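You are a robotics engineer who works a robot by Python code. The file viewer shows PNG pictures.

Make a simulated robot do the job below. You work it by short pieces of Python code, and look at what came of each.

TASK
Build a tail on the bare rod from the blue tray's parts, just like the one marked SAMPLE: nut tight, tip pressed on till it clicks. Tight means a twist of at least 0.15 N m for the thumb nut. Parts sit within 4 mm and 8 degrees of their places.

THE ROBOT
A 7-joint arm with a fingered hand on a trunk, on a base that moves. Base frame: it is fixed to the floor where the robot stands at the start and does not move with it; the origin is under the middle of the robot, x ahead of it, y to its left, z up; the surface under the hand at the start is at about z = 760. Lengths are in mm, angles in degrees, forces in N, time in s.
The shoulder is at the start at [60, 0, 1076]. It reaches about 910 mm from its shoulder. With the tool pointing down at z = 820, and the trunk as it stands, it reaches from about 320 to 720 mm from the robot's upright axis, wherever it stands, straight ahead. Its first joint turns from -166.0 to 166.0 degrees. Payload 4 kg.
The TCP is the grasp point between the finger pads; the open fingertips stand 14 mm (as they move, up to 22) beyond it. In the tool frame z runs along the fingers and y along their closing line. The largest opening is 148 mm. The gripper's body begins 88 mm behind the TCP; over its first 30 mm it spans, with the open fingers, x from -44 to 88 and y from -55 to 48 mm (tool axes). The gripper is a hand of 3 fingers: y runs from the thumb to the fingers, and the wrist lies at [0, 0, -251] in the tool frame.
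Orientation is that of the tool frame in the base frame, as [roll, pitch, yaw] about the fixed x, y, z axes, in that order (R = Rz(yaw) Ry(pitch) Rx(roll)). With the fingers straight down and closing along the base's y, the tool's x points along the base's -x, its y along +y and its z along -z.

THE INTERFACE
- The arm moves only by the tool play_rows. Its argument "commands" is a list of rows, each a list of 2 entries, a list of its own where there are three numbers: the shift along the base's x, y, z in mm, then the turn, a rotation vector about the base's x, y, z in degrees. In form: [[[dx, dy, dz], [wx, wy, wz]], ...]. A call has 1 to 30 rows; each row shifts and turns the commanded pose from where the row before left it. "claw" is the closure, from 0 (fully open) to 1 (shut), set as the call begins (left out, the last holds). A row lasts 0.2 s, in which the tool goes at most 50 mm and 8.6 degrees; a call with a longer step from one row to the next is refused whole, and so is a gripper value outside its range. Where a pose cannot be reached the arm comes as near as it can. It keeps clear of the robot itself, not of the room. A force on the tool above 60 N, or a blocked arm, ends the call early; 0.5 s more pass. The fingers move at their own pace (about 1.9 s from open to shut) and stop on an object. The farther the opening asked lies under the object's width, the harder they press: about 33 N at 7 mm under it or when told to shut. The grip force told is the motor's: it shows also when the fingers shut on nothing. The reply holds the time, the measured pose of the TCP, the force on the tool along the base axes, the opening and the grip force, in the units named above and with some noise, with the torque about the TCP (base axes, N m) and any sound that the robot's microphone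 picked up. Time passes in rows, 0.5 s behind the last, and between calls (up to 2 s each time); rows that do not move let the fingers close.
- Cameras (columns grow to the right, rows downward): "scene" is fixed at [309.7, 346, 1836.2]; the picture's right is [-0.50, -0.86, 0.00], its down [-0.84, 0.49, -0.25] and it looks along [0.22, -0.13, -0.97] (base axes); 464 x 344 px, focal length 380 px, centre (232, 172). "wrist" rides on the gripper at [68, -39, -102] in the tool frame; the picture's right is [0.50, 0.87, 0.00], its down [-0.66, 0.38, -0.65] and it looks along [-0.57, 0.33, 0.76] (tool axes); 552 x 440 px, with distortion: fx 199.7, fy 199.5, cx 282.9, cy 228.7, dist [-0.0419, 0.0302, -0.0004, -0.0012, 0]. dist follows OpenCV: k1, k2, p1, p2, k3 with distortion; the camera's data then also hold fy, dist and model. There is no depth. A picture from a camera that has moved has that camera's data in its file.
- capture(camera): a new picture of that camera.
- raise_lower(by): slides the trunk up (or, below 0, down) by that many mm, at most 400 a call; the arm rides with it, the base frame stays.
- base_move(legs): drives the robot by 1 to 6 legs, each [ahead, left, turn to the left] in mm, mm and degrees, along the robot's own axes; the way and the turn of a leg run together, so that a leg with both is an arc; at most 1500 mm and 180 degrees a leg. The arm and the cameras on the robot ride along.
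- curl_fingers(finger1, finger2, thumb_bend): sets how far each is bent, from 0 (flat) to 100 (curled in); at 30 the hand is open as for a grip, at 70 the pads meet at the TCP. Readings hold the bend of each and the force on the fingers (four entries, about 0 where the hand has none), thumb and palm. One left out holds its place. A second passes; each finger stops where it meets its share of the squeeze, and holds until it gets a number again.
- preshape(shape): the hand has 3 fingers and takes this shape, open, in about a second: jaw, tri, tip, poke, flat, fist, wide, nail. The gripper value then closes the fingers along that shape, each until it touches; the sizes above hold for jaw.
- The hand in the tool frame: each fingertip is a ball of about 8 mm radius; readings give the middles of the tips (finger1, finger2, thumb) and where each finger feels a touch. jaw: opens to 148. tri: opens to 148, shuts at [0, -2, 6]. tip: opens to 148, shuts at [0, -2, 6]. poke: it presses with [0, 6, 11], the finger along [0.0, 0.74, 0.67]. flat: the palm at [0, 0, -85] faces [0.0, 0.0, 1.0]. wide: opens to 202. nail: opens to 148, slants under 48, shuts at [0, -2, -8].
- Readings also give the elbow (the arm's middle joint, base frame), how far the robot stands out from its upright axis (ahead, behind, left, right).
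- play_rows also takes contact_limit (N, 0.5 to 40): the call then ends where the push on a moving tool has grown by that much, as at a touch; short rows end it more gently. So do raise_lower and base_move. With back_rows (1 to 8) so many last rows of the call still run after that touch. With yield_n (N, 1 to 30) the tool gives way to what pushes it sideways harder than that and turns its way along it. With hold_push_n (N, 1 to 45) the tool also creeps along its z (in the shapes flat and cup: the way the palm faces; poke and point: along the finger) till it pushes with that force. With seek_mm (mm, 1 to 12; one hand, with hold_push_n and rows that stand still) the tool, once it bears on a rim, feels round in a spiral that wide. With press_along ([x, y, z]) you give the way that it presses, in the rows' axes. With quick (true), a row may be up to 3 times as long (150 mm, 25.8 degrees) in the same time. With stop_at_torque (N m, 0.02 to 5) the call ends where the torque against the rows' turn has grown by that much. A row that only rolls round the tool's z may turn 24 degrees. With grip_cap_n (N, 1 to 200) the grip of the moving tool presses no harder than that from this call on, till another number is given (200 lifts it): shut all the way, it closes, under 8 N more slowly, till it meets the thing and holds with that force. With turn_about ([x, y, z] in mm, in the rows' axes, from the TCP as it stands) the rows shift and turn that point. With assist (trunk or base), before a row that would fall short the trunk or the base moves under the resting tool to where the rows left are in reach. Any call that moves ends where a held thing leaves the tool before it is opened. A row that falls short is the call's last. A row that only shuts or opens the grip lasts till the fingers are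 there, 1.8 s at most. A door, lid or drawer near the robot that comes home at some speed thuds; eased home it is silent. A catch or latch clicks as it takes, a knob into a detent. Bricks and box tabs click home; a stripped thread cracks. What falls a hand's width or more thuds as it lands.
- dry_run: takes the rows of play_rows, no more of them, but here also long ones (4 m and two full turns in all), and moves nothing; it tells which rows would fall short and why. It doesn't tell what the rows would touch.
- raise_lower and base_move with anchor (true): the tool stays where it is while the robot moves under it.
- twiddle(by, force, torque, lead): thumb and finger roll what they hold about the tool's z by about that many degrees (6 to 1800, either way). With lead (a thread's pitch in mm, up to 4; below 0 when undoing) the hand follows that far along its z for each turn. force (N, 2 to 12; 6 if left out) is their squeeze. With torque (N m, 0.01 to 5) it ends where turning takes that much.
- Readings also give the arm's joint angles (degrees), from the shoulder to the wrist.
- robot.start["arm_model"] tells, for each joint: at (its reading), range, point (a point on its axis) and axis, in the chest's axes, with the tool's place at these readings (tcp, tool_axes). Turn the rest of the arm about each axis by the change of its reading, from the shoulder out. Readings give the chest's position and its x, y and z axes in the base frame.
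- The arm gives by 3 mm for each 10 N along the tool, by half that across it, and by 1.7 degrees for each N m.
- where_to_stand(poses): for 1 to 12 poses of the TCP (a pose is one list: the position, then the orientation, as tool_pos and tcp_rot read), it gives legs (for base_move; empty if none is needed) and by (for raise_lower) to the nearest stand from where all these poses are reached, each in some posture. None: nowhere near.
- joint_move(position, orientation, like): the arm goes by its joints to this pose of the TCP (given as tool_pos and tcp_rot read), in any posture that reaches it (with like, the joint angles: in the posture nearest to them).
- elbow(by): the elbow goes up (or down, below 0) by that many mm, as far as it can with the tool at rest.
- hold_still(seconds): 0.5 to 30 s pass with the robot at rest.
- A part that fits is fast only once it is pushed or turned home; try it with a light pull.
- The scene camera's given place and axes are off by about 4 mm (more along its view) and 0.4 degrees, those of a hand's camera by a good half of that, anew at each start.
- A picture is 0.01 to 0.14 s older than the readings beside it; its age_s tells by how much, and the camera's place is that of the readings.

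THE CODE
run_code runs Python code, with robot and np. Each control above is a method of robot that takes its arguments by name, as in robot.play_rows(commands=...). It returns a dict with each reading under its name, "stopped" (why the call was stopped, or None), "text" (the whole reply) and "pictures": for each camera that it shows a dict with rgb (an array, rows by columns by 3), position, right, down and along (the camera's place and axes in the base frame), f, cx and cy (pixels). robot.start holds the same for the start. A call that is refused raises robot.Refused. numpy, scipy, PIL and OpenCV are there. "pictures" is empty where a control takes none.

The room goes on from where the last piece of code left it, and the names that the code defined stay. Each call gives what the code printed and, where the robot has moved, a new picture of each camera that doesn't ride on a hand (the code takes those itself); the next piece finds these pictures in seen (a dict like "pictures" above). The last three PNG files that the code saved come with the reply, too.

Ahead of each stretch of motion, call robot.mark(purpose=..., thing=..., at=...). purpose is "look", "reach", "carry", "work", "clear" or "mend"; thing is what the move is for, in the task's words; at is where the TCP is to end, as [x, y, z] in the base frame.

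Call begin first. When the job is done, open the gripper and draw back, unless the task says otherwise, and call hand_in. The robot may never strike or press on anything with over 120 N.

Request:
begin()

```text
The code runs in /workdir/runs/start0.
t: 0.0
tool_pos: [319.2, -144.6, 1005.7]
tcp_rot: [180.0, -0.1, -180.0]
ft_force: [0.5, 0.0, 0.1]
wrist_torque: [0.01, -0.02, 0.01]
finger_gap: 148.0
gripper_force: 0.2
shape: jaw
bend: [30.0, 30.0, 30.0]
finger forces: [0.1, 0.0, 0.0, 0.1, 0.0, 0.0]
fingertips: [[70.5, 40.8, 6.3], [-71.1, 40.8, 6.2], [0.2, -82.4, 5.9]]
joint angles: [14.7, -4.2, -13.8, 129.5, -1.2, 54.6, -117.7]
elbow: [69.0, -9.8, 1416.4]
trunk travel left (down, up): [-511.0, 79.0]
robot x, y, heading: [-0.4, -0.4, 0.2]
stands out: [402.0, 285.0, 326.0, 261.0]
chest position: [0.9, -0.3, 1075.1]
chest axes: [[1.0, 0.0, 0.0], [0.0, 1.0, 0.0], [0.0, 0.0, 1.0]]
at 0 s; pictures: scene
```

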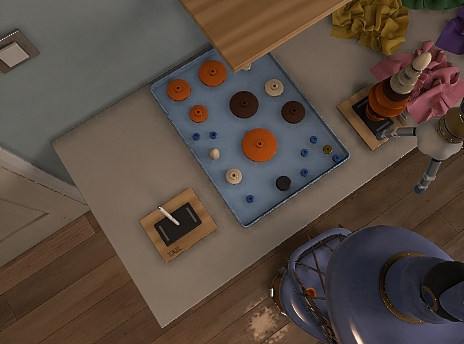

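```python
from PIL import Image
import cv2, json
print({k:v for k,v in robot.start.items() if k not in('pictures',)})
def save(p,name,scale=3,crop=None):
    im=p['rgb'] if isinstance(p,dict) else p
    if crop: im=im[crop[1]:crop[3],crop[0]:crop[2]]
    im=cv2.resize(im,None,fx=scale,fy=scale,interpolation=cv2.INTER_CUBIC)
    Image.fromarray(im).save(name)
s0=robot.capture(camera='scene')['pictures']['scene']
w0=robot.capture(camera='wrist')['pictures']['wrist']
print({k:v for k,v in s0.items() if k!='rgb'})
print({k:v for k,v in w0.items() if k!='rgb'})
save(s0,'s0.png',3); save(w0,'w0.png',2.5)
```

```text
{'stopped': None, 'text': 't: 0.0\ntool_pos: [319.2, -144.6, 1005.7]\ntcp_rot: [180.0, -0.1, -180.0]\nft_force: [0.5, 0.0, 0.1]\nwrist_torque: [0.01, -0.02, 0.01]\nfinger_gap: 148.0\ngripper_force: 0.2\nshape: jaw\nbend: [30.0, 30.0, 30.0]\nfinger forces: [0.1, 0.0, 0.0, 0.1, 0.0, 0.0]\nfingertips: [[70.5, 40.8, 6.3], [-71.1, 40.8, 6.2], [0.2, -82.4, 5.9]]\njoint angles: [14.7, -4.2, -13.8, 129.5, -1.2, 54.6, -117.7]\nelbow: [69.0, -9.8, 1416.4]\ntrunk travel left (down, up): [-511.0, 79.0]\nrobot x, y, heading: [-0.4, -0.4, 0.2]\nstands out: [402.0, 285.0, 326.0, 261.0]\nchest position: [0.9, -0.3, 1075.1]\nchest axes: [[1.0, 0.0, 0.0], [0.0, 1.0, 0.0], [0.0, 0.0, 1.0]]', 't': 0.0, 'tool_pos': [319.2, -144.6, 1005.7], 'tcp_rot': [180.0, -0.1, -180.0], 'ft_force': [0.5, 0.0, 0.1], 'wrist_torque': [0.01, -0.02, 0.01], 'finger_gap': 148.0, 'gripper_force': 0.2, 'shape': 'jaw', 'bend': [30.0, 30.0, 30.0], 'finger forces': [0.1, 0.0, 0.0, 0.1, 0.0, 0.0], 'fingertips': [[70.5, 40.8, 6.3], [-71.1, 40.8, 6.2], [0.2, -82.4, 5.9]], 'joint angles': [14.7, -4.2, -13.8, 129.5, -1.2, 54.6, -117.7], 'elbow': [69.0, -9.8, 1416.4], 'trunk travel left (down, up)': [-511.0, 79.0],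 'robot x, y, heading': [-0.4, -0.4, 0.2], 'stands out': [402.0, 285.0, 326.0, 261.0], 'chest position': [0.9, -0.3, 1075.1], 'chest axes': [[1.0, 0.0, 0.0], [0.0, 1.0, 0.0], [0.0, 0.0, 1.0]], 'arm_model': {'at': [14.67, -4.22, -13.82, 129.55, -1.24, 54.56, -117.73], 'range': [[-164.0, 164.0], [-84.0, 118.0], [-147.0, 147.0], [2.0, 147.0], [-164.0, 164.0], [-115.0, 115.0], [-172.0, 172.0]], 'point': [[60.0, 0.0, -161.7], [60.0, 0.0, 0.2], [52.8, 1.8, 100.9], [68.0, -11.2, 338.5], [161.0, -61.0, 308.2], [319.6, -144.3, 180.7], [319.6, -144.3, 110.7]], 'axis': [[0.0, 0.0, -1.0], [0.2533, 0.9674, 0.0], [-0.0712, 0.0186, 0.9973], [0.4764, 0.8791, 0.0176], [0.7211, -0.3791, -0.5799], [0.4654, 0.8851, 0.0], [0.0, 0.0, -1.0]], 'slides': [False, False, False, False, False, False, False], 'tcp': [319.6, -144.3, -70.0], 'tool_axes': [[-1.0, 0.0, 0.0], [0.0, 1.0, 0.0], [0.0, 0.0, -1.0]]}}
{'position': array([ 309.7,  346. , 1836.2]), 'right': array([-0.5042, -0.8636,  0.    ]), 'down': array([-0.8362,  0.4882, -0.2498]), 'along': array([ 0.2157, -0.1259, -0.9683]), 'f': 380.3, 'cx': 232.0, 'cy': 172.0, 'age_s': 0.094}
{'position': array([ 250.1, -184.3, 1107.4]), 'right': array([-4.994e-01,  8.663e-01,  2.000e-04]), 'down': array([0.6554, 0.3776, 0.6541]), 'along': array([ 0.5666,  0.3268, -0.7564]), 'f': 199.7, 'cx': 282.9, 'cy': 228.7, 'fy': 199.5, 'dist': array([-0.0419,  0.0302, -0.0004, -0.0012,  0.    ]), 'model': 'radial', 'age_s': 0.103}
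at 0 s; pictures: s0.png, w0.png
```

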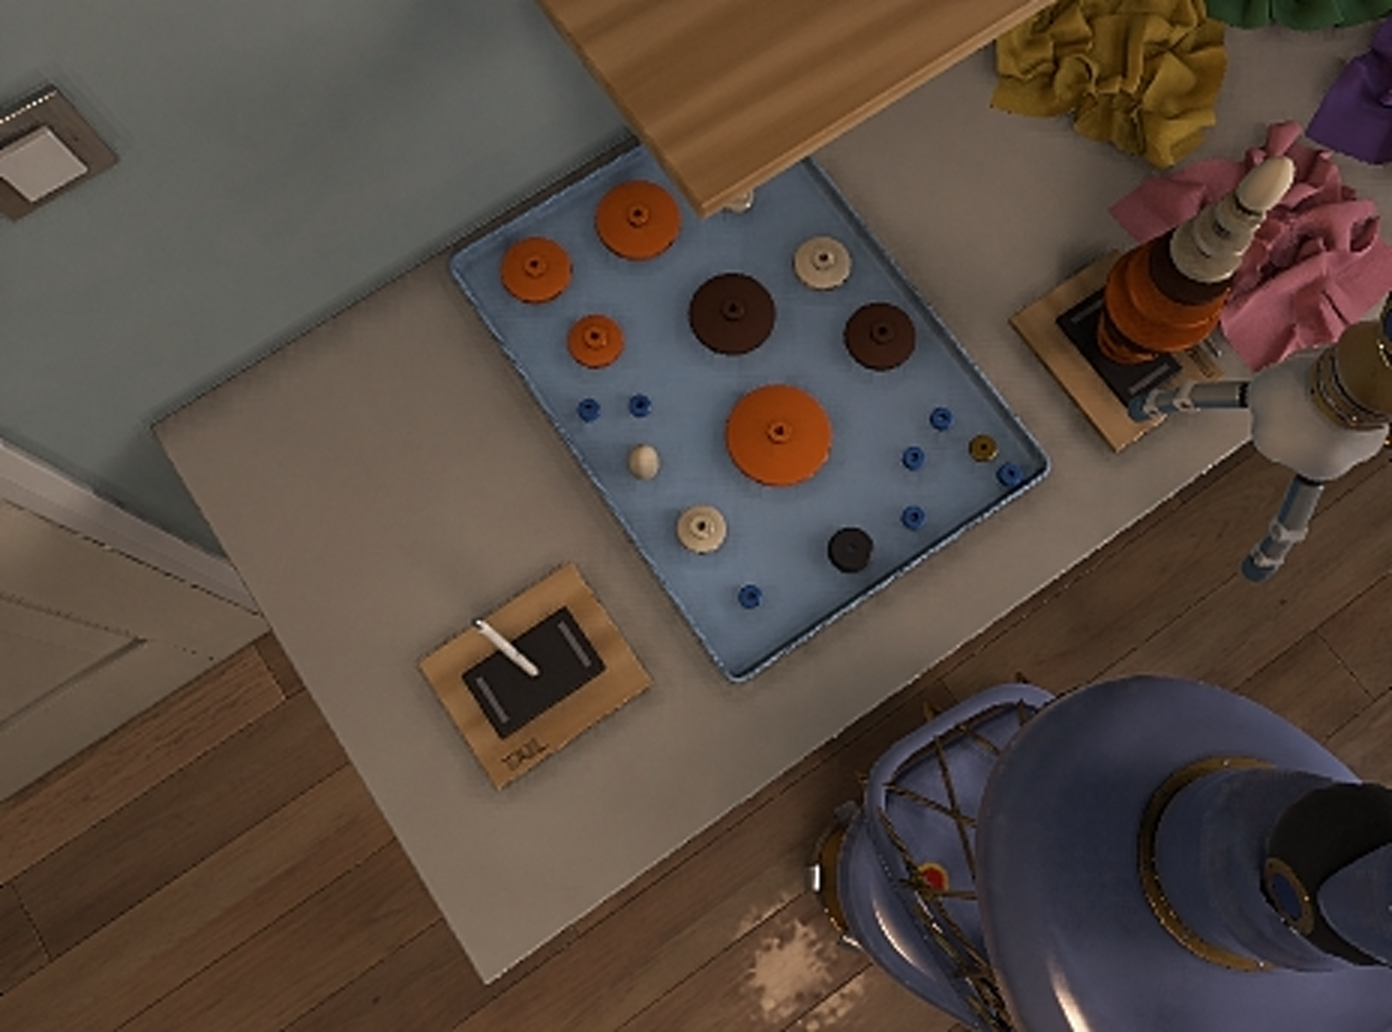

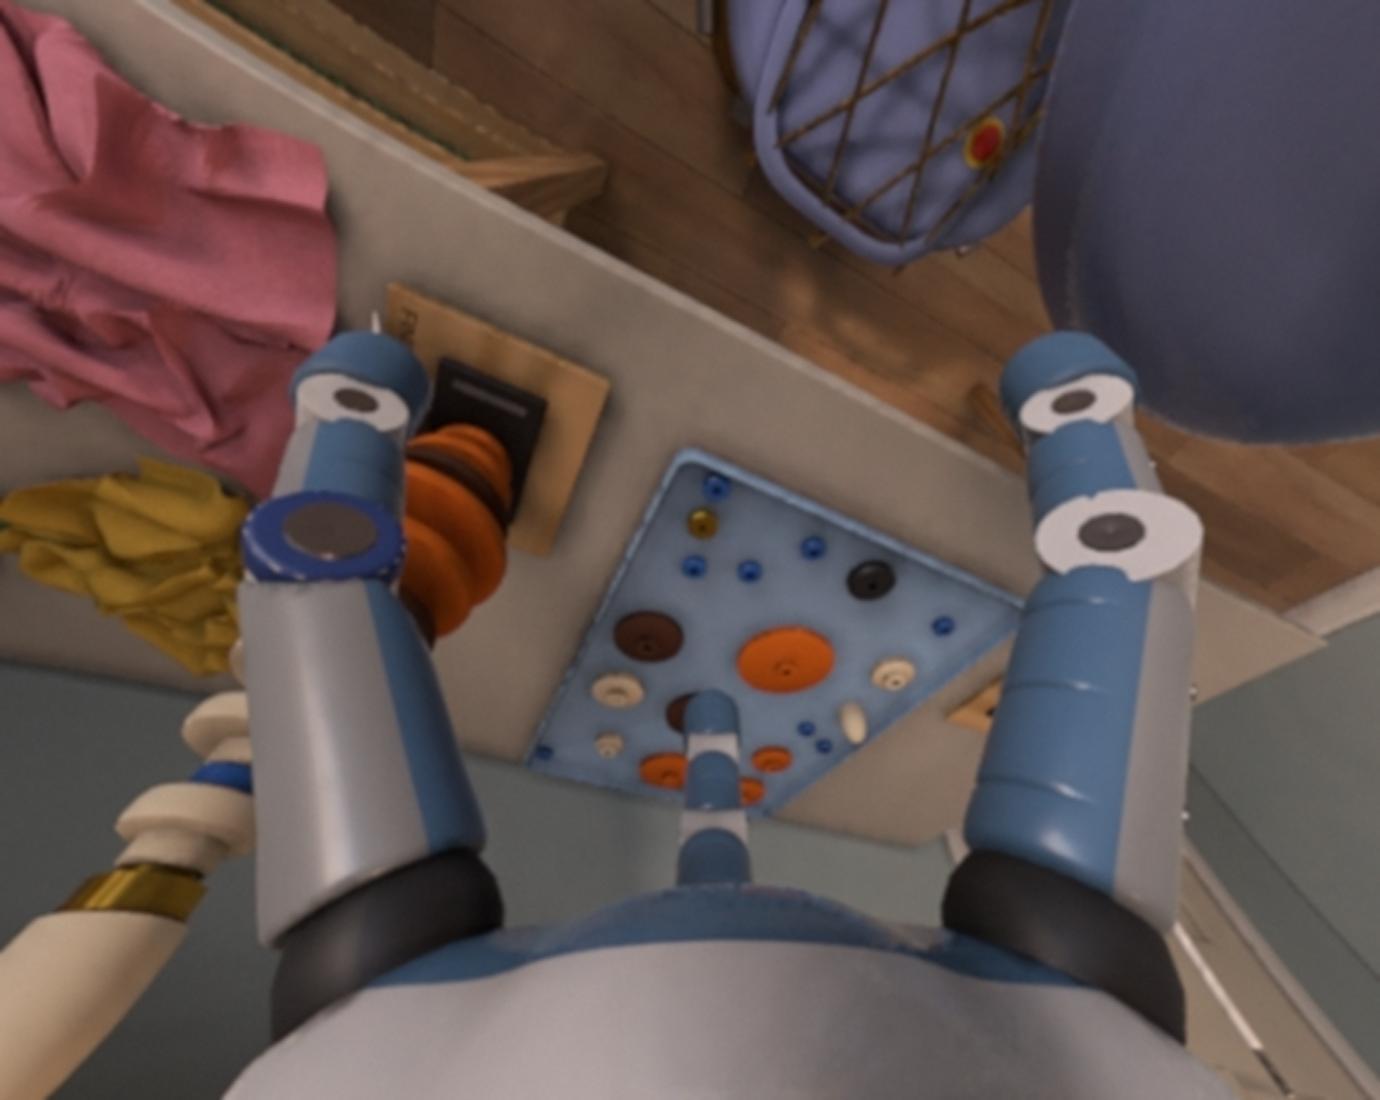

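```python
def avg(cam,n=8):
    ps=[robot.capture(camera=cam)['pictures'][cam] for _ in range(n)]
    p=dict(ps[-1]); p['rgb']=np.mean([q['rgb'].astype(float) for q in ps],0).round().astype(np.uint8)
    for k in('position','right','down','along'): p[k]=np.mean([q[k] for q in ps],0)
    return p
def ray(p,u,v):
    if 'dist' in p:
        K=np.array([[p['f'],0,p['cx']],[0,p['fy'],p['cy']],[0,0,1]])
        x,y=cv2.undistortPointsIter(np.array([[[u,v]]],float),K,np.array(p['dist']),None,None,(3,50,1e-9))[0,0]
    else: x,y=(u-p['cx'])/p['f'],(v-p['cy'])/p['f']
    d=np.array(p['along'])+x*np.array(p['right'])+y*np.array(p['down'])
    return d/np.linalg.norm(d)
def hit(p,u,v,z):
    d=ray(p,u,v); o=np.array(p['position']); return o+d*(z-o[2])/d[2]
def proj(p,P):
    P=np.atleast_2d(np.array(P,float))-np.array(p['position'])
    X=P@np.array(p['right']);Y=P@np.array(p['down']);Z=P@np.array(p['along'])
    x,y=X/Z,Y/Z
    if 'dist' in p:
        k1,k2,p1,p2,k3=p['dist']; r2=x*x+y*y; g=1+k1*r2+k2*r2*r2+k3*r2**3
        x,y=x*g+2*p1*x*y+p2*(r2+2*x*x),y*g+p1*(r2+2*y*y)+2*p2*x*y
        return np.c_[p['cx']+p['f']*x,p['cy']+p['fy']*y]
    return np.c_[p['cx']+p['f']*x,p['cy']+p['f']*y]
def gam(im,g=0.7): return (255*(im/255.)**g).astype(np.uint8)
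S0=avg('scene',12); W0=avg('wrist',8)
save(gam(S0['rgb']),'a.png',10,(330,35,450,160))
save(gam(S0['rgb']),'b.png',6,(140,40,360,235))
save(gam(S0['rgb']),'c.png',10,(130,180,230,270))
for n,(u,v) in dict(rodbase=(178,224),tray_near_l=(245,227),tray_near_r=(350,156),tray_far_l=(150,87),tabcorner=(162,327),tabfar=(50,142),samp=(375,116)).items(): print(n,hit(S0,u,v,765).round())
```

```text
rodbase [495. 414. 765.]
tray_near_l [392. 256. 765.]
tray_near_r [ 415. -117.  765.]
tray_far_l [910. 289. 765.]
tabcorner [277. 578. 765.]
tabfar [900. 627. 765.]
samp [ 481. -255.  765.]
at 0 s; pictures: a.png, b.png, c.png
```

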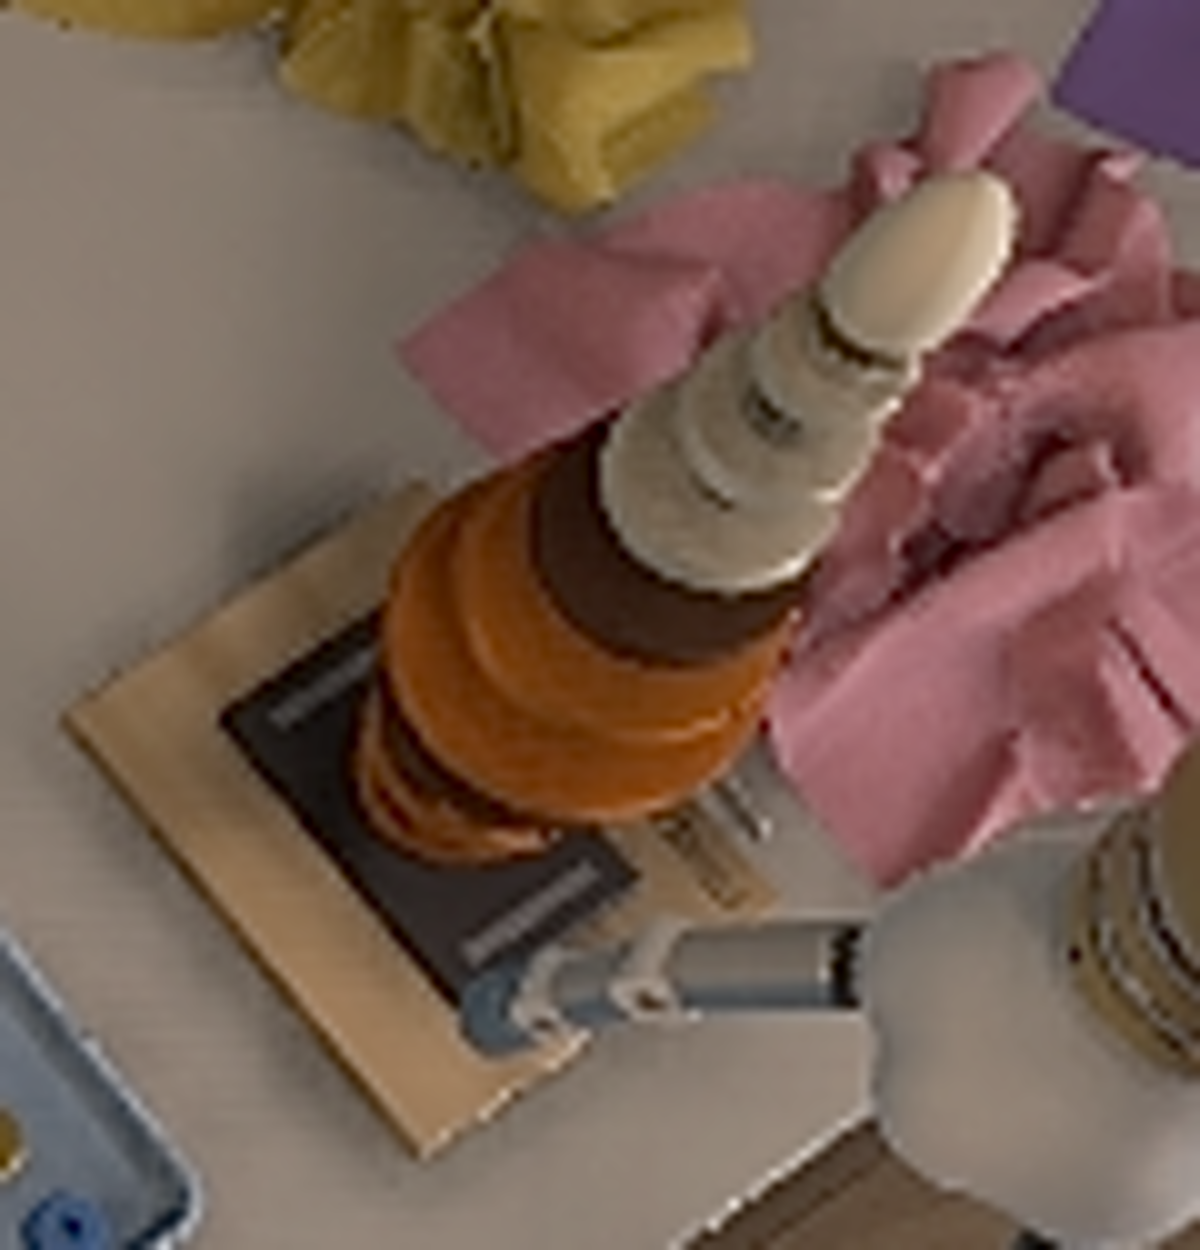

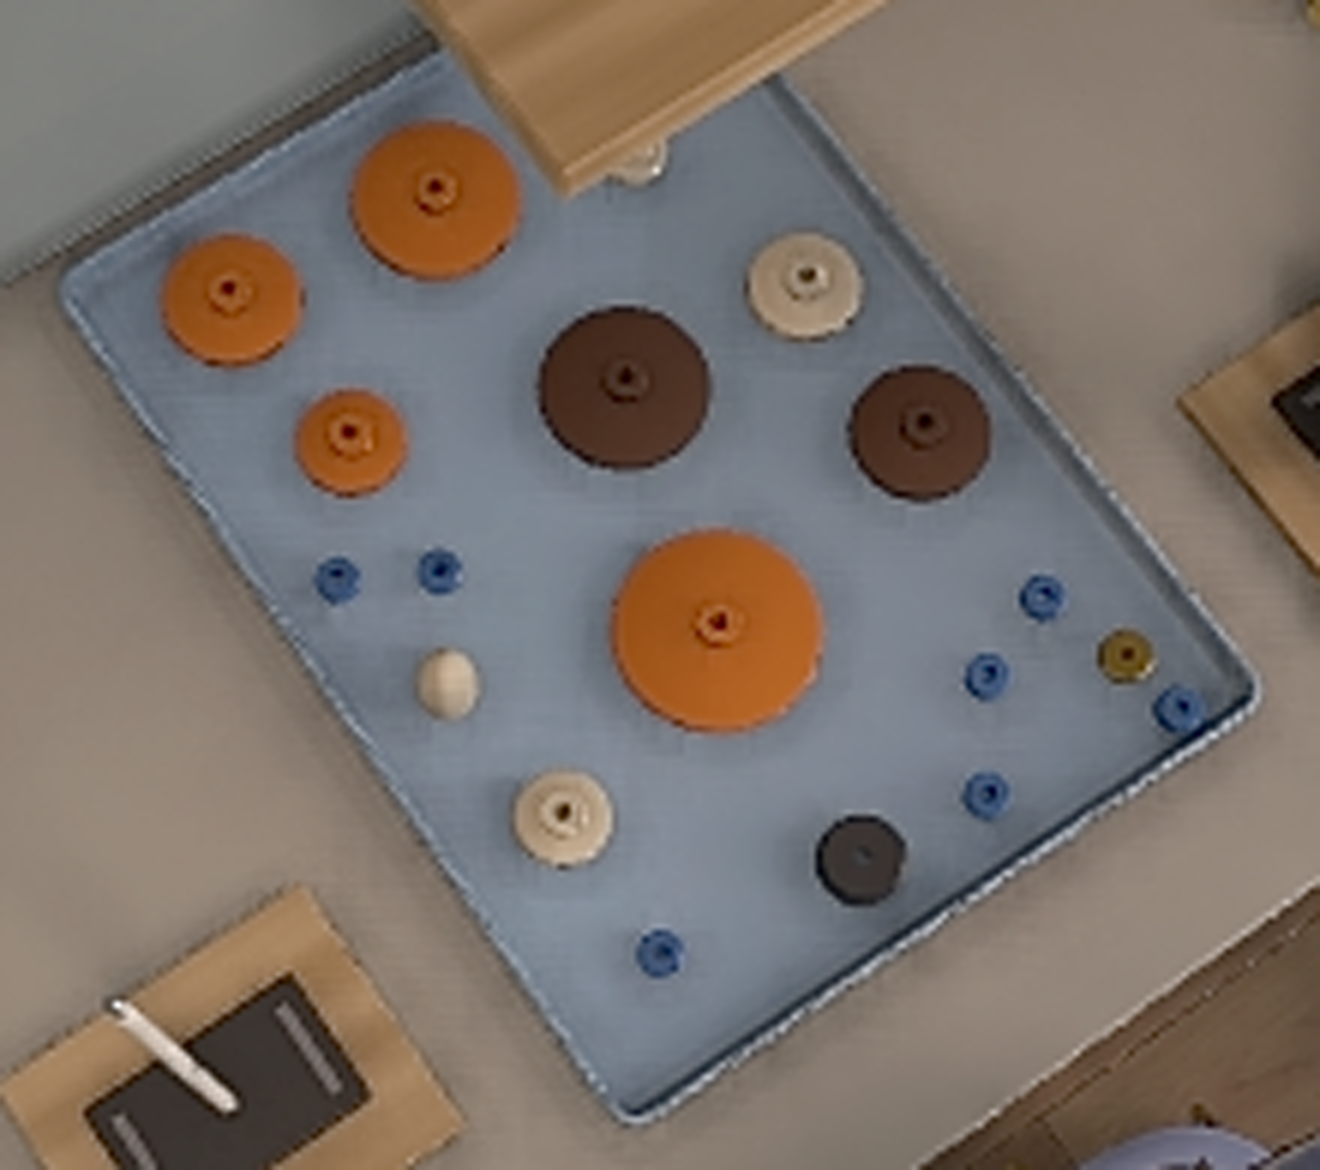

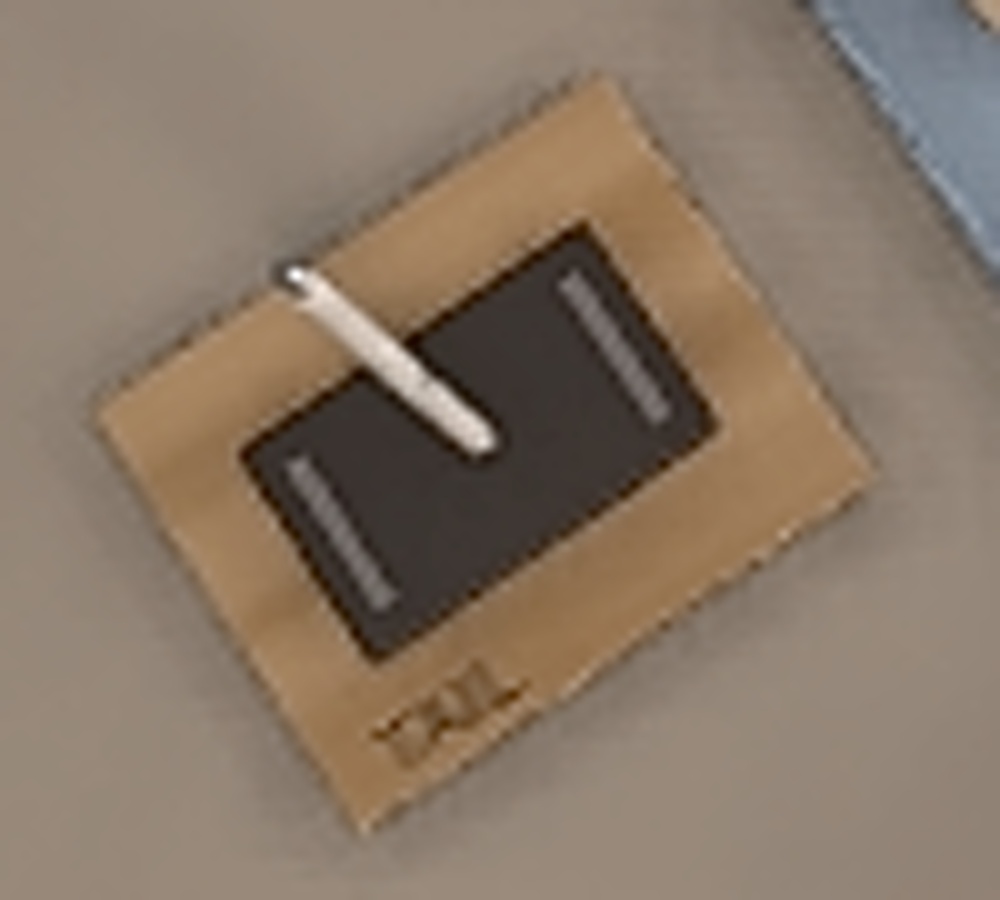

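```python
def b2p(x,y): return (140+(x+.5)/6-.5,40+(y+.5)/6-.5)
px=dict(oL=(717,631,210),oM=(436,200,170),oS=(232,299,142),oXS=(351,442,112),bL=(625,387,172),bS=(920,433,142),cL=(805,286,116),cM=(563,818,100),cS=(634,152,70),blk=(861,860,91),nut=(1126,656,54),tip=(448,690,62),
 s1=(337,581,46),s2=(439,572,46),s3=(1042,598,46),s4=(987,677,46),s5=(986,796,46),s6=(1178,709,46),s7=(660,954,46))
P0={}
for k,(x,y,w) in px.items():
    P=hit(S0,*b2p(x,y),772); D=(P-S0['position'])@S0['along']; P0[k]=P
    print(k,P.round(),'dia',round(w/6*D/S0['f'],1),'r',round(np.hypot(*P[:2])))
for n,(u,v) in dict(edge1=(162,327),edge2=(300,228),edge3=(415,147)).items(): print(n,hit(S0,u,v,760).round())
for z in (1100,1200,1300,1400): print('shelf',z,hit(S0,234,72,z).round(),hit(S0,180,0,z).round(),hit(S0,348,0,z).round())
for z in (700,800,900,1000): print('body',z,[hit(S0,u,v,z).round() for u,v in((380,225),(345,237),(327,275),(335,320),(420,235))])
for z in (200,300): print('base',z,[hit(S0,u,v,z).round() for u,v in((340,228),(300,245),(288,275),(272,292))])
save(gam(W0['rgb']),'a.png',6,(190,165,420,335))
save(gam(W0['rgb']),'b.png',4,(0,100,260,440))
```

```text
oL [578.  97. 772.] dia 103.1 r 586
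oM [851. 101. 772.] dia 87.8 r 857
oS [855. 218. 772.] dia 72.5 r 883
oXS [756. 204. 772.] dia 56.2 r 783
bL [712.  70. 772.] dia 86.8 r 716
bS [616. -45. 772.] dia 71.3 r 618
cL [714. -38. 772.] dia 59.3 r 715
cM [535. 210. 772.] dia 48.0 r 574
cS [824.  -2. 772.] dia 36.4 r 824
blk [445.  97. 772.] dia 43.5 r 455
nut [466. -69. 772.] dia 26.4 r 471
tip [618. 226. 772.] dia 30.2 r 658
s1 [695. 245. 772.] dia 22.7 r 737
s2 [674. 200. 772.] dia 22.7 r 703
s3 [512. -50. 772.] dia 22.7 r 514
s4 [491.  -5. 772.] dia 22.5 r 491
s5 [441.  29. 772.] dia 22.2 r 442
s6 [431. -76. 772.] dia 22.4 r 438
s7 [454. 204. 772.] dia 21.8 r 498
edge1 [277. 579. 760.]
edge2 [312. 123. 760.]
edge3 [ 341. -302.  760.]
shelf 1100 [ 663.  135. 1100.] [ 880.  149. 1100.] [ 689. -179. 1100.]
shelf 1200 [ 615.  164. 1200.] [ 803.  176. 1200.] [ 637. -108. 1200.]
shelf 1300 [ 567.  192. 1300.] [ 725.  203. 1300.] [ 586.  -36. 1300.]
shelf 1400 [ 519.  221. 1400.] [ 648.  229. 1400.] [ 534.   35. 1400.]
body 700 [array([ 200., -100.,  700.]), array([223.,  10., 700.]), array([160., 116., 700.]), array([ 47., 165., 700.]), array([ 116., -185.,  700.])]
body 800 [array([209., -61., 800.]), array([231.,  39., 800.]), array([173., 137., 800.]), array([ 70., 181., 800.]), array([ 133., -138.,  800.])]
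body 900 [array([219., -22., 900.]), array([238.,  69., 900.]), array([186., 157., 900.]), array([ 93., 197., 900.]), array([150., -92., 900.])]
body 1000 [array([ 229.,   18., 1000.]), array([ 246.,   99., 1000.]), array([ 199.,  177., 1000.]), array([ 116.,  213., 1000.]), array([ 167.,  -45., 1000.])]
base 200 [array([ 227., -141.,  200.]), array([253.,  46., 200.]), array([175., 155., 200.]), array([152., 248., 200.])]
base 300 [array([ 232., -111.,  300.]), array([257.,  64., 300.]), array([184., 167., 300.]), array([161., 254., 300.])]
at 0 s; pictures: a.png, b.png
```

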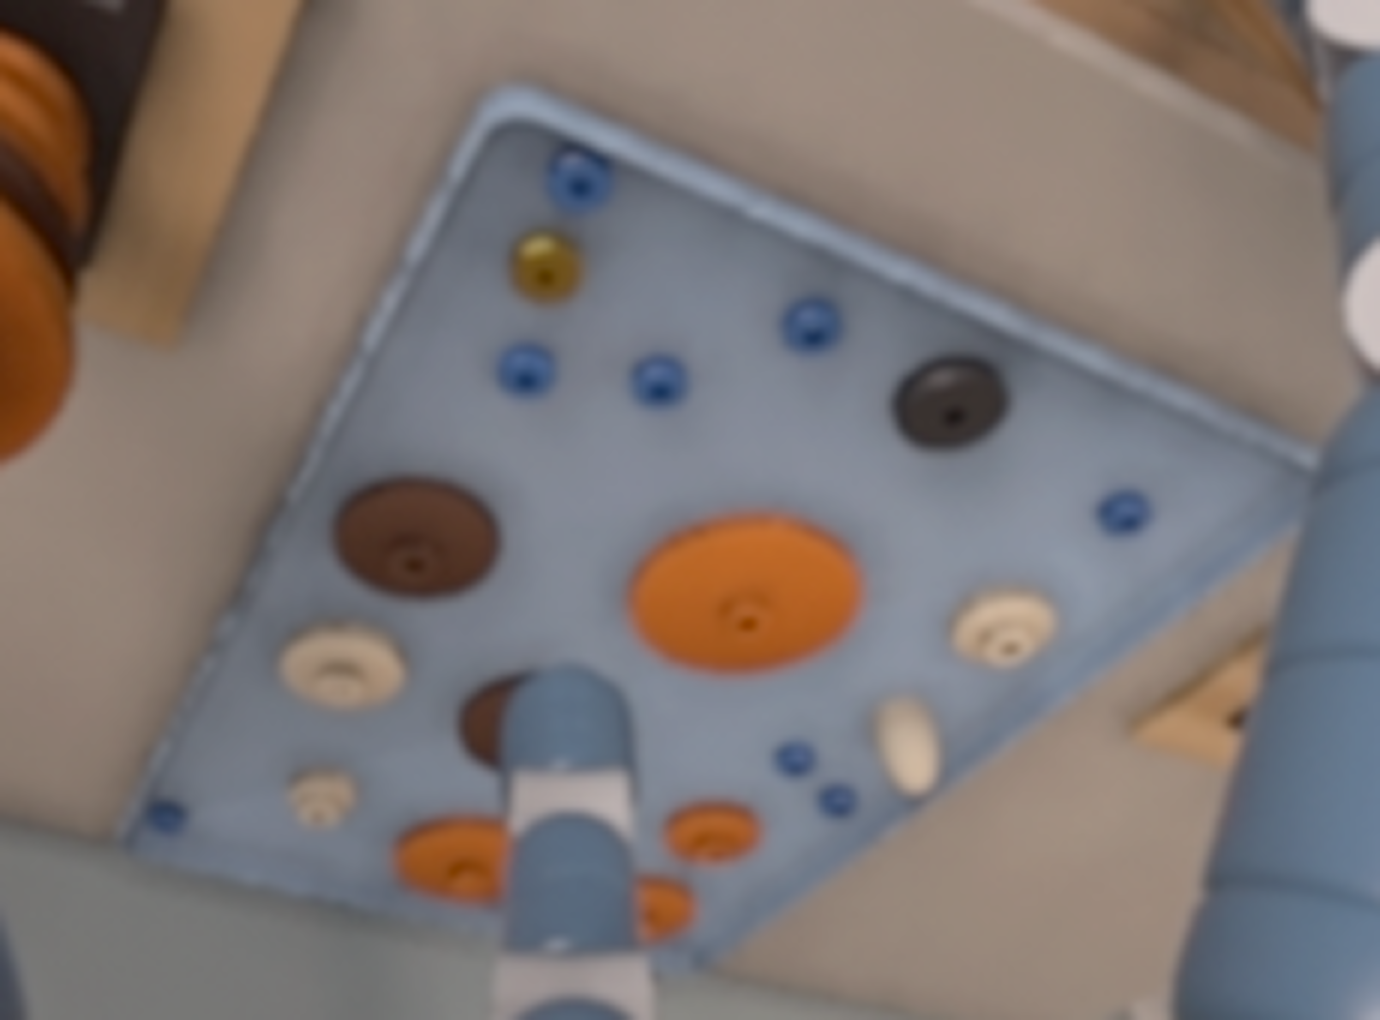

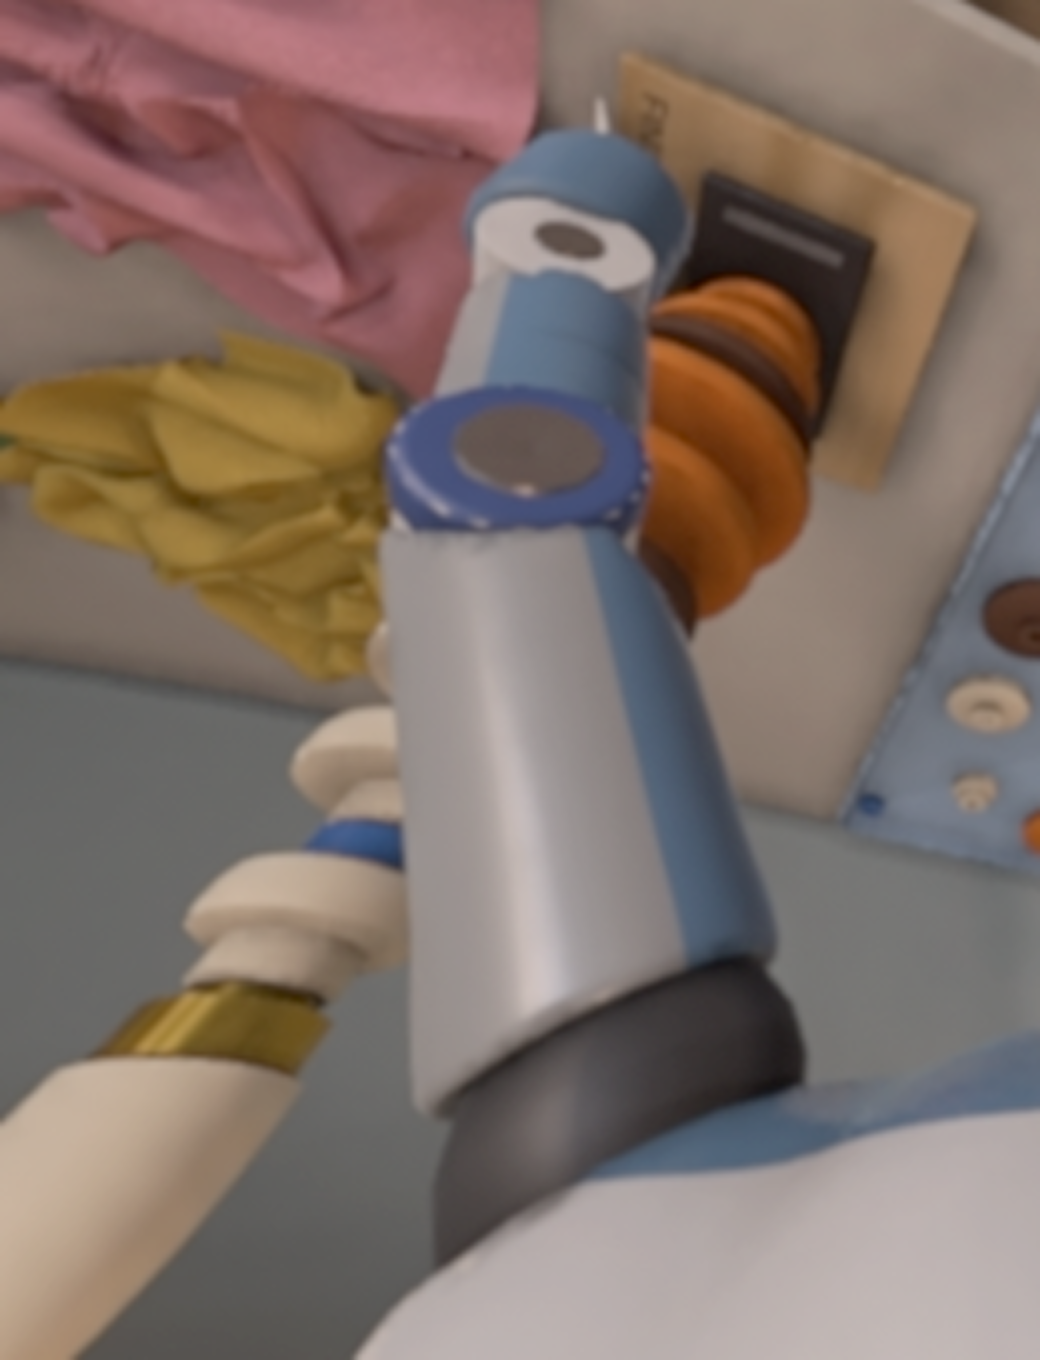

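```python
P0['s8']=hit(W0,190+167/6,165+817/6,770); print(P0['s8'], hit(W0,190+322/6,165+795/6,772), hit(W0,190+745/6,165+592/6,772), hit(W0,190+545/6,165+266/6,772),hit(W0,190+1125/6,165+511/6,772))
def wts(poses):
    try: r=robot.where_to_stand(poses=poses); print(r['text'])
    except robot.Refused as e: print('ref',e)
rodp=[495,414,1090,180,0,90]
for k in('oM','oS','cS','s8','oXS'):
    print(k); wts([[*P0[k][:2].round(),780,180,0,90]])
print('all'); wts([[*P0[k][:2].round(),780,180,0,90] for k in('oM','oS','cS','s8','s5','s6')]+[rodp])
print('rod'); wts([rodp])
save(gam(W0['rgb']),'a.png',3,(60,0,552,280))
save(gam(S0['rgb']),'b.png',6,(250,200,464,344))
```

```text
[883.54400354 -66.26410906 770.        ] [815.43285735  -2.65076677 772.        ] [565.61463546  92.45319352 772.        ] [457.9565494  -69.28000283 772.        ] [445.34725874 198.71870107 772.        ]
oM
legs: [[300.0, 0.0, 0.0]]
by: 0.0
oS
legs: [[300.0, 75.0, 0.0]]
by: 0.0
cS
legs: [[300.0, 0.0, 0.0]]
by: 0.0
s8
legs: [[300.0, 0.0, 0.0]]
by: 0.0
oXS
legs: [[225.0, 0.0, 0.0]]
by: 0.0
all
legs: [[300.0, 225.0, 0.0]]
by: -200.0
rod
legs: [[75.0, 150.0, 0.0]]
by: 0.0
at 0 s; pictures: scene, a.png, b.png
```

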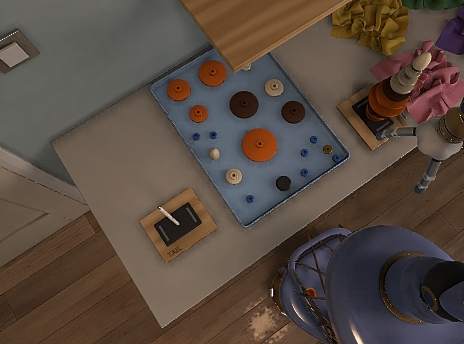

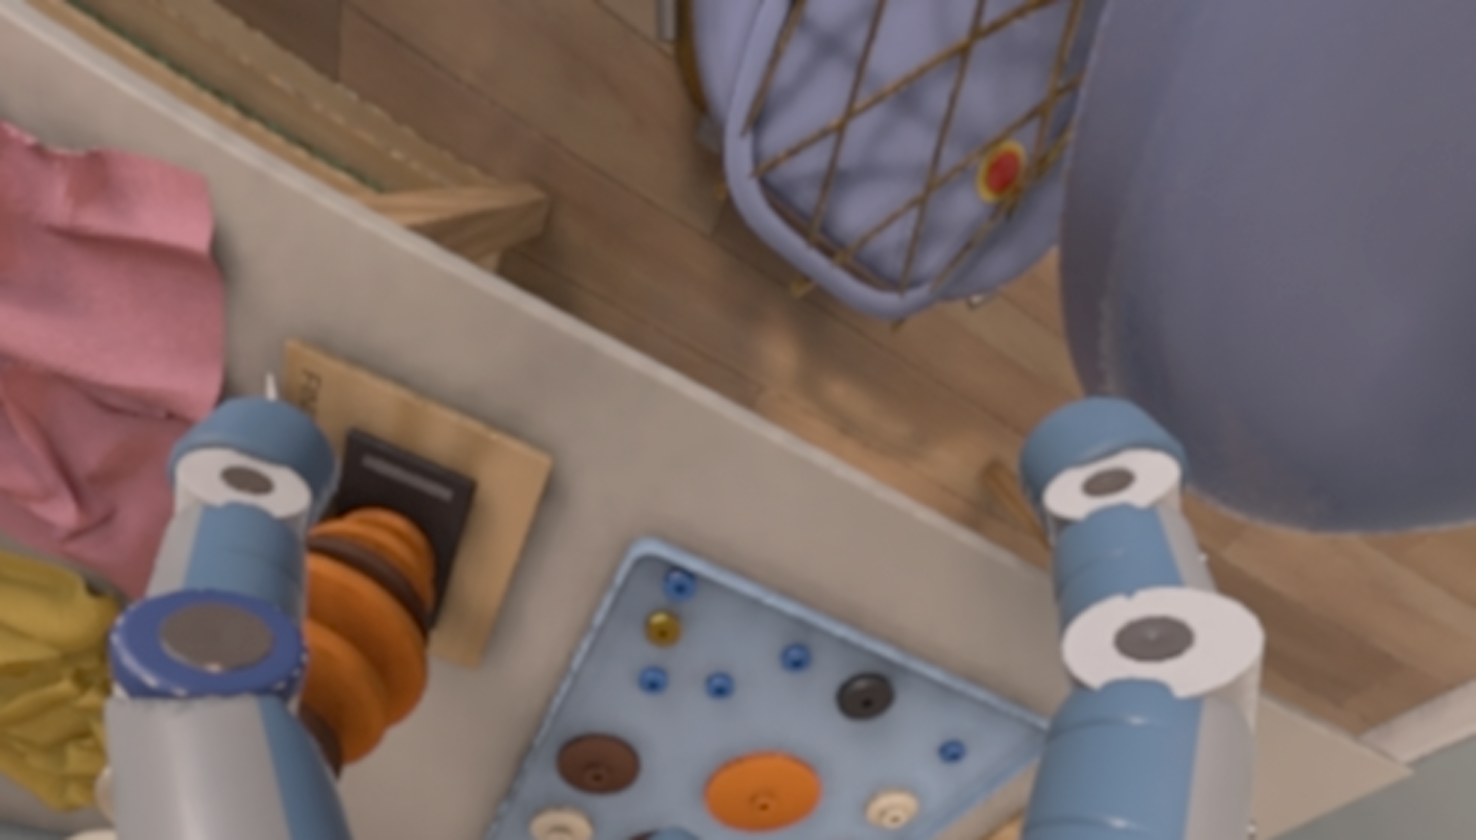

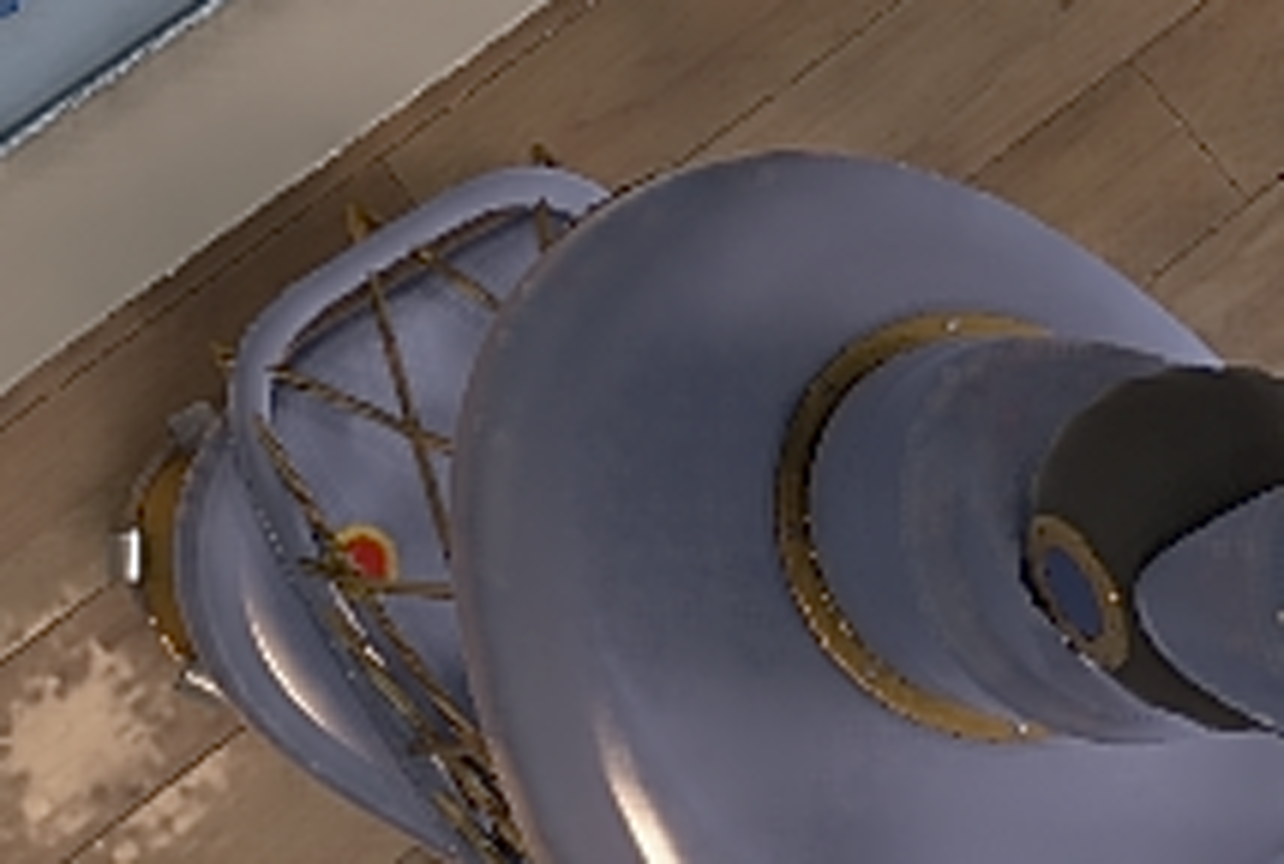

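```python
from matplotlib.path import Path
```

```text
Traceback (most recent call last):
  File "code5", line 2, in <module>
    from matplotlib.path import Path
ModuleNotFoundError: No module named 'matplotlib'
at 0 s; pictures: none, as the robot has not moved
```

```python
sp=np.array([(250+x/6,200+y/6) for x,y in [(525,864),(480,700),(455,560),(455,430),(490,320),(550,235),(620,190),(720,158),(810,148),(900,165),(1000,200),(1120,275),(1225,365)]]+[(600,300),(600,600),(400,600)],np.float32)
wp=np.array([(60+x/3,y/3) for x,y in [(1110,0),(1085,90),(1065,190),(1060,280),(1075,370),(1120,440),(1190,495),(1270,525),(1350,533),(1420,530),(1476,520)]]+[(900,100),(900,-400),(480,-400)],np.float32)
def inside(poly,pts): return np.array([cv2.pointPolygonTest(poly,(float(a),float(b)),False)>=0 for a,b in pts])
xs,ys=np.meshgrid(np.arange(0,330,4),np.arange(0,240,8))
for z in range(560,1000,20):
    P=np.c_[xs.ravel(),ys.ravel(),np.full(xs.size,z)]; M=P*[1,-1,1]
    ok=np.ones(len(P),bool)
    for Q in(P,M):
        ok&=inside(sp,proj(S0,Q))
        q=proj(W0,Q); d=(Q-W0['position']); d=d/np.linalg.norm(d,axis=1)[:,None]
        vis=(d@W0['along']>0.55)
        ok&=inside(wp,q)|~vis
    print(z,P[ok,0].max() if ok.any() else None,P[ok,1].max() if ok.any() else None)
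def tri(obs):
    A=np.zeros((3,3));b=np.zeros(3)
    for p,u,v in obs:
        d=ray(p,u,v);M=np.eye(3)-np.outer(d,d);A+=M;b+=M@p['position']
    X=np.linalg.solve(A,b)
    return X,[float(np.linalg.norm(np.cross(X-p['position'],ray(p,u,v)))) for p,u,v in obs]
print('estop',tri([(S0,250+365/6,200+558/6),(W0,60+1000/3,172/3)]))
def w2p(x,y): return (190+(x+.5)/6-.5,165+(y+.5)/6-.5)
for k,a,b in [('oL',(719,622),(747,620)),('nut',(1127,655),(545,273)),('blk',(863,855),(953,415)),('cM',(564,812),(1010,648)),('bS',(925,422),(413,565)),('s5',(988,792),(812,338))]:
    print(k,tri([(S0,*b2p(*a)),(W0,*w2p(*b))]))
print('leg',hit(W0,60+545/3,200/3,0),hit(W0,60+525/3,235/3,0),hit(W0,60+990/3,475/3,0))
print('edge',hit(W0,60+100/3,55/3,760),hit(W0,60+700/3,385/3,760),hit(W0,60+1410/3,770/3,760))
```

```text
560 56 160
580 60 160
600 72 168
620 88 168
640 104 176
660 120 176
680 136 184
700 148 184
720 160 192
740 172 200
760 184 200
780 196 208
800 204 200
820 212 200
840 220 192
860 224 192
880 228 184
900 228 176
920 224 176
940 224 168
960 220 168
980 212 160
estop (array([ 75.07770446, 122.03465114, 270.81829927]), [3.237023033154653, 3.2370230331546677])
oL (array([577.52371957,  96.90335532, 778.0493444 ]), [2.900971071655987, 2.9009710716559005])
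nut (array([464.51338861, -69.22713615, 769.15303714]), [2.726847329188588, 2.7268473291886584])
blk (array([443.23265912,  96.79818402, 772.40949447]), [3.4879200115456843, 3.4879200115456674])
cM (array([532.58879864, 210.41322156, 780.565497  ]), [2.741086787906593, 2.7410867879066023])
bS (array([616.28842239, -46.56596336, 778.29334117]), [2.320223017390296, 2.3202230173901315])
s5 (array([440.14611211,  27.70822487, 771.23081649]), [2.722722102121567, 2.7227221021215917])
leg [ 362.44425252 -324.96649172    0.        ] [ 415.12138253 -335.464351      0.        ] [318.0005227  557.54997122   0.        ]
edge [ 336.79472631 -392.60076223  760.        ] [ 316.37728351 -126.47036116  760.        ] [272.16434162 573.21854051 760.        ]
at 0 s; pictures: none, as the robot has not moved
```

```python
from scipy.spatial.transform import Rotation as Rot, Slerp
R0=np.diag([-1.,1,-1])
def Rof(psi,tilt=0,tdir=None):
    R=Rot.from_euler('z',psi-30,degrees=True).as_matrix()@R0
    t=np.radians(psi if tdir is None else tdir)
    return Rot.from_rotvec(np.radians(tilt)*np.array([np.sin(t),-np.cos(t),0])).as_matrix()@R
def pose(r): return np.array(r['tool_pos'],float),Rot.from_euler('xyz',r['tcp_rot'],degrees=True).as_matrix()
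last=robot.start
def brief(r):
    return ' | '.join(l for l in r['text'].split('\n') if not l.startswith(('chest','stands','shape','trunk travel')))
def path(way,start=None,v=40,w=7.5,ease=True,blend=0):
    """way: list of (pos,R). smooth polyline, rounded corners; returns rows and poses"""
    p0,Ra=start if start is not None else pose(last)
    Ps=[p0]+[np.array(a,float) for a,_ in way]; Rs=[Ra]
    for _,b in way: Rs.append(Rs[-1] if b is None else b)
    RR=Rot.from_matrix(np.array(Rs))
    c=[max(np.linalg.norm(Ps[i+1]-Ps[i])/v,np.degrees((RR[i+1]*RR[i].inv()).magnitude())/w,1e-3) for i in range(len(way))]
    T=np.r_[0,np.cumsum(c)]; sl=Slerp(T,RR); Ps=np.array(Ps)
    n=max(1,int(np.ceil(T[-1]+(1.2 if ease and T[-1]>1.5 else 0))))
    wt=np.ones(n)
    if ease and n>=3: wt[0]=wt[-1]=0.45
    s=np.clip(np.r_[0,np.cumsum(wt)]/wt.sum()*T[-1],0,T[-1])
    f=lambda t:np.array([np.interp(t,T,Ps[:,k]) for k in range(3)]).T
    pp=f(s)
    if blend:
        for i in range(1,n):
            h=min(blend,s[i],T[-1]-s[i]); pp[i]=f(np.linspace(s[i]-h,s[i]+h,9)).mean(0)
    rr=sl(s)
    rows=[[(pp[i+1]-pp[i]).round(3).tolist(),np.degrees((rr[i+1]*rr[i].inv()).as_rotvec()).round(3).tolist()] for i in range(n)]
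    return rows,[(pp[i],rr[i].as_matrix()) for i in range(n+1)]
def play(rows,show=True,**kw):
    global last
    r=robot.play_rows(commands=rows,**kw); last=r
    if show: print(brief(r))
    return r
def dry(rows):
    r=robot.dry_run(commands=rows); print('DRY',r['text']); return r
HP=np.array([[71,41,6],[-71,41,6],[0,-82,6],[71,41,-40],[-71,41,-40],[0,-82,-40],[88,-50,-100],[0,0,-100],[0,0,-251]],float)
def clear(poses,c=(481,-255)):
    return min(np.hypot(*((p+HP@R.T)[:,:2]-c).T).min() for p,R in poses)
CAM=np.array([68,-39,-102.])
Rl=Rof(-55,45); pl=np.array([375,20,930])-Rl@CAM
Rm=Rof(-10,30); pm=np.array([420,-70,975.])
rows,ps=path([(pm,Rm),(pl,Rl)],blend=1); print(pl,len(rows),clear(ps)); dry(rows)
```

```text
[447.97811057 -84.61583481 913.30501618] 15 119.45305001134437
DRY every row is in reach
fingertips at the last pose, as now bent (base frame): [[493.0, -24.0, 881.0], [484.0, -135.0, 968.0], [376.0, -105.0, 881.0]]
at 0 s; pictures: scene
```

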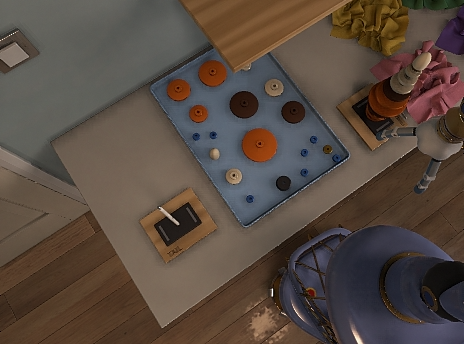

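```python
rows,ps=path([(pl,Rl)]); print(len(rows),clear(ps))
if clear(ps)<110: rows,ps=path([(pm,Rm),(pl,Rl)],blend=1.5); print('via',clear(ps))
robot.mark(purpose='look',thing='SAMPLE tail',at=pl.round().tolist())
play(rows)
W1=avg('wrist',10); S1=avg('scene',12)
save(gam(W1['rgb'][::-1,::-1].copy()),'a.png',2.5)
```

```text
14 118.22068205815307
t: 3.2 | tool_pos: [447.6, -84.2, 914.1] | tcp_rot: [153.3, 37.9, 85.4] | ft_force: [-1.2, 0.1, 0.5] | wrist_torque: [-0.01, -0.01, -0.02] | finger_gap: 148.0 | gripper_force: 0.0 | bend: [30.0, 30.0, 30.0] | finger forces: [0.0, 0.0, 0.0, 0.0, 0.1, 0.0] | fingertips: [[70.5, 40.8, 6.3], [-71.1, 40.8, 6.2], [0.2, -82.4, 5.9]] | joint angles: [7.2, 20.6, 20.8, 140.4, -93.2, 47.8, 90.4] | elbow: [210.9, -4.5, 1378.3] | joints allow a turn about the tool's z of: [80.0, -260.0] | robot x, y, heading: [-0.4, -0.4, 0.2]
at 3 s; pictures: scene, a.png
```

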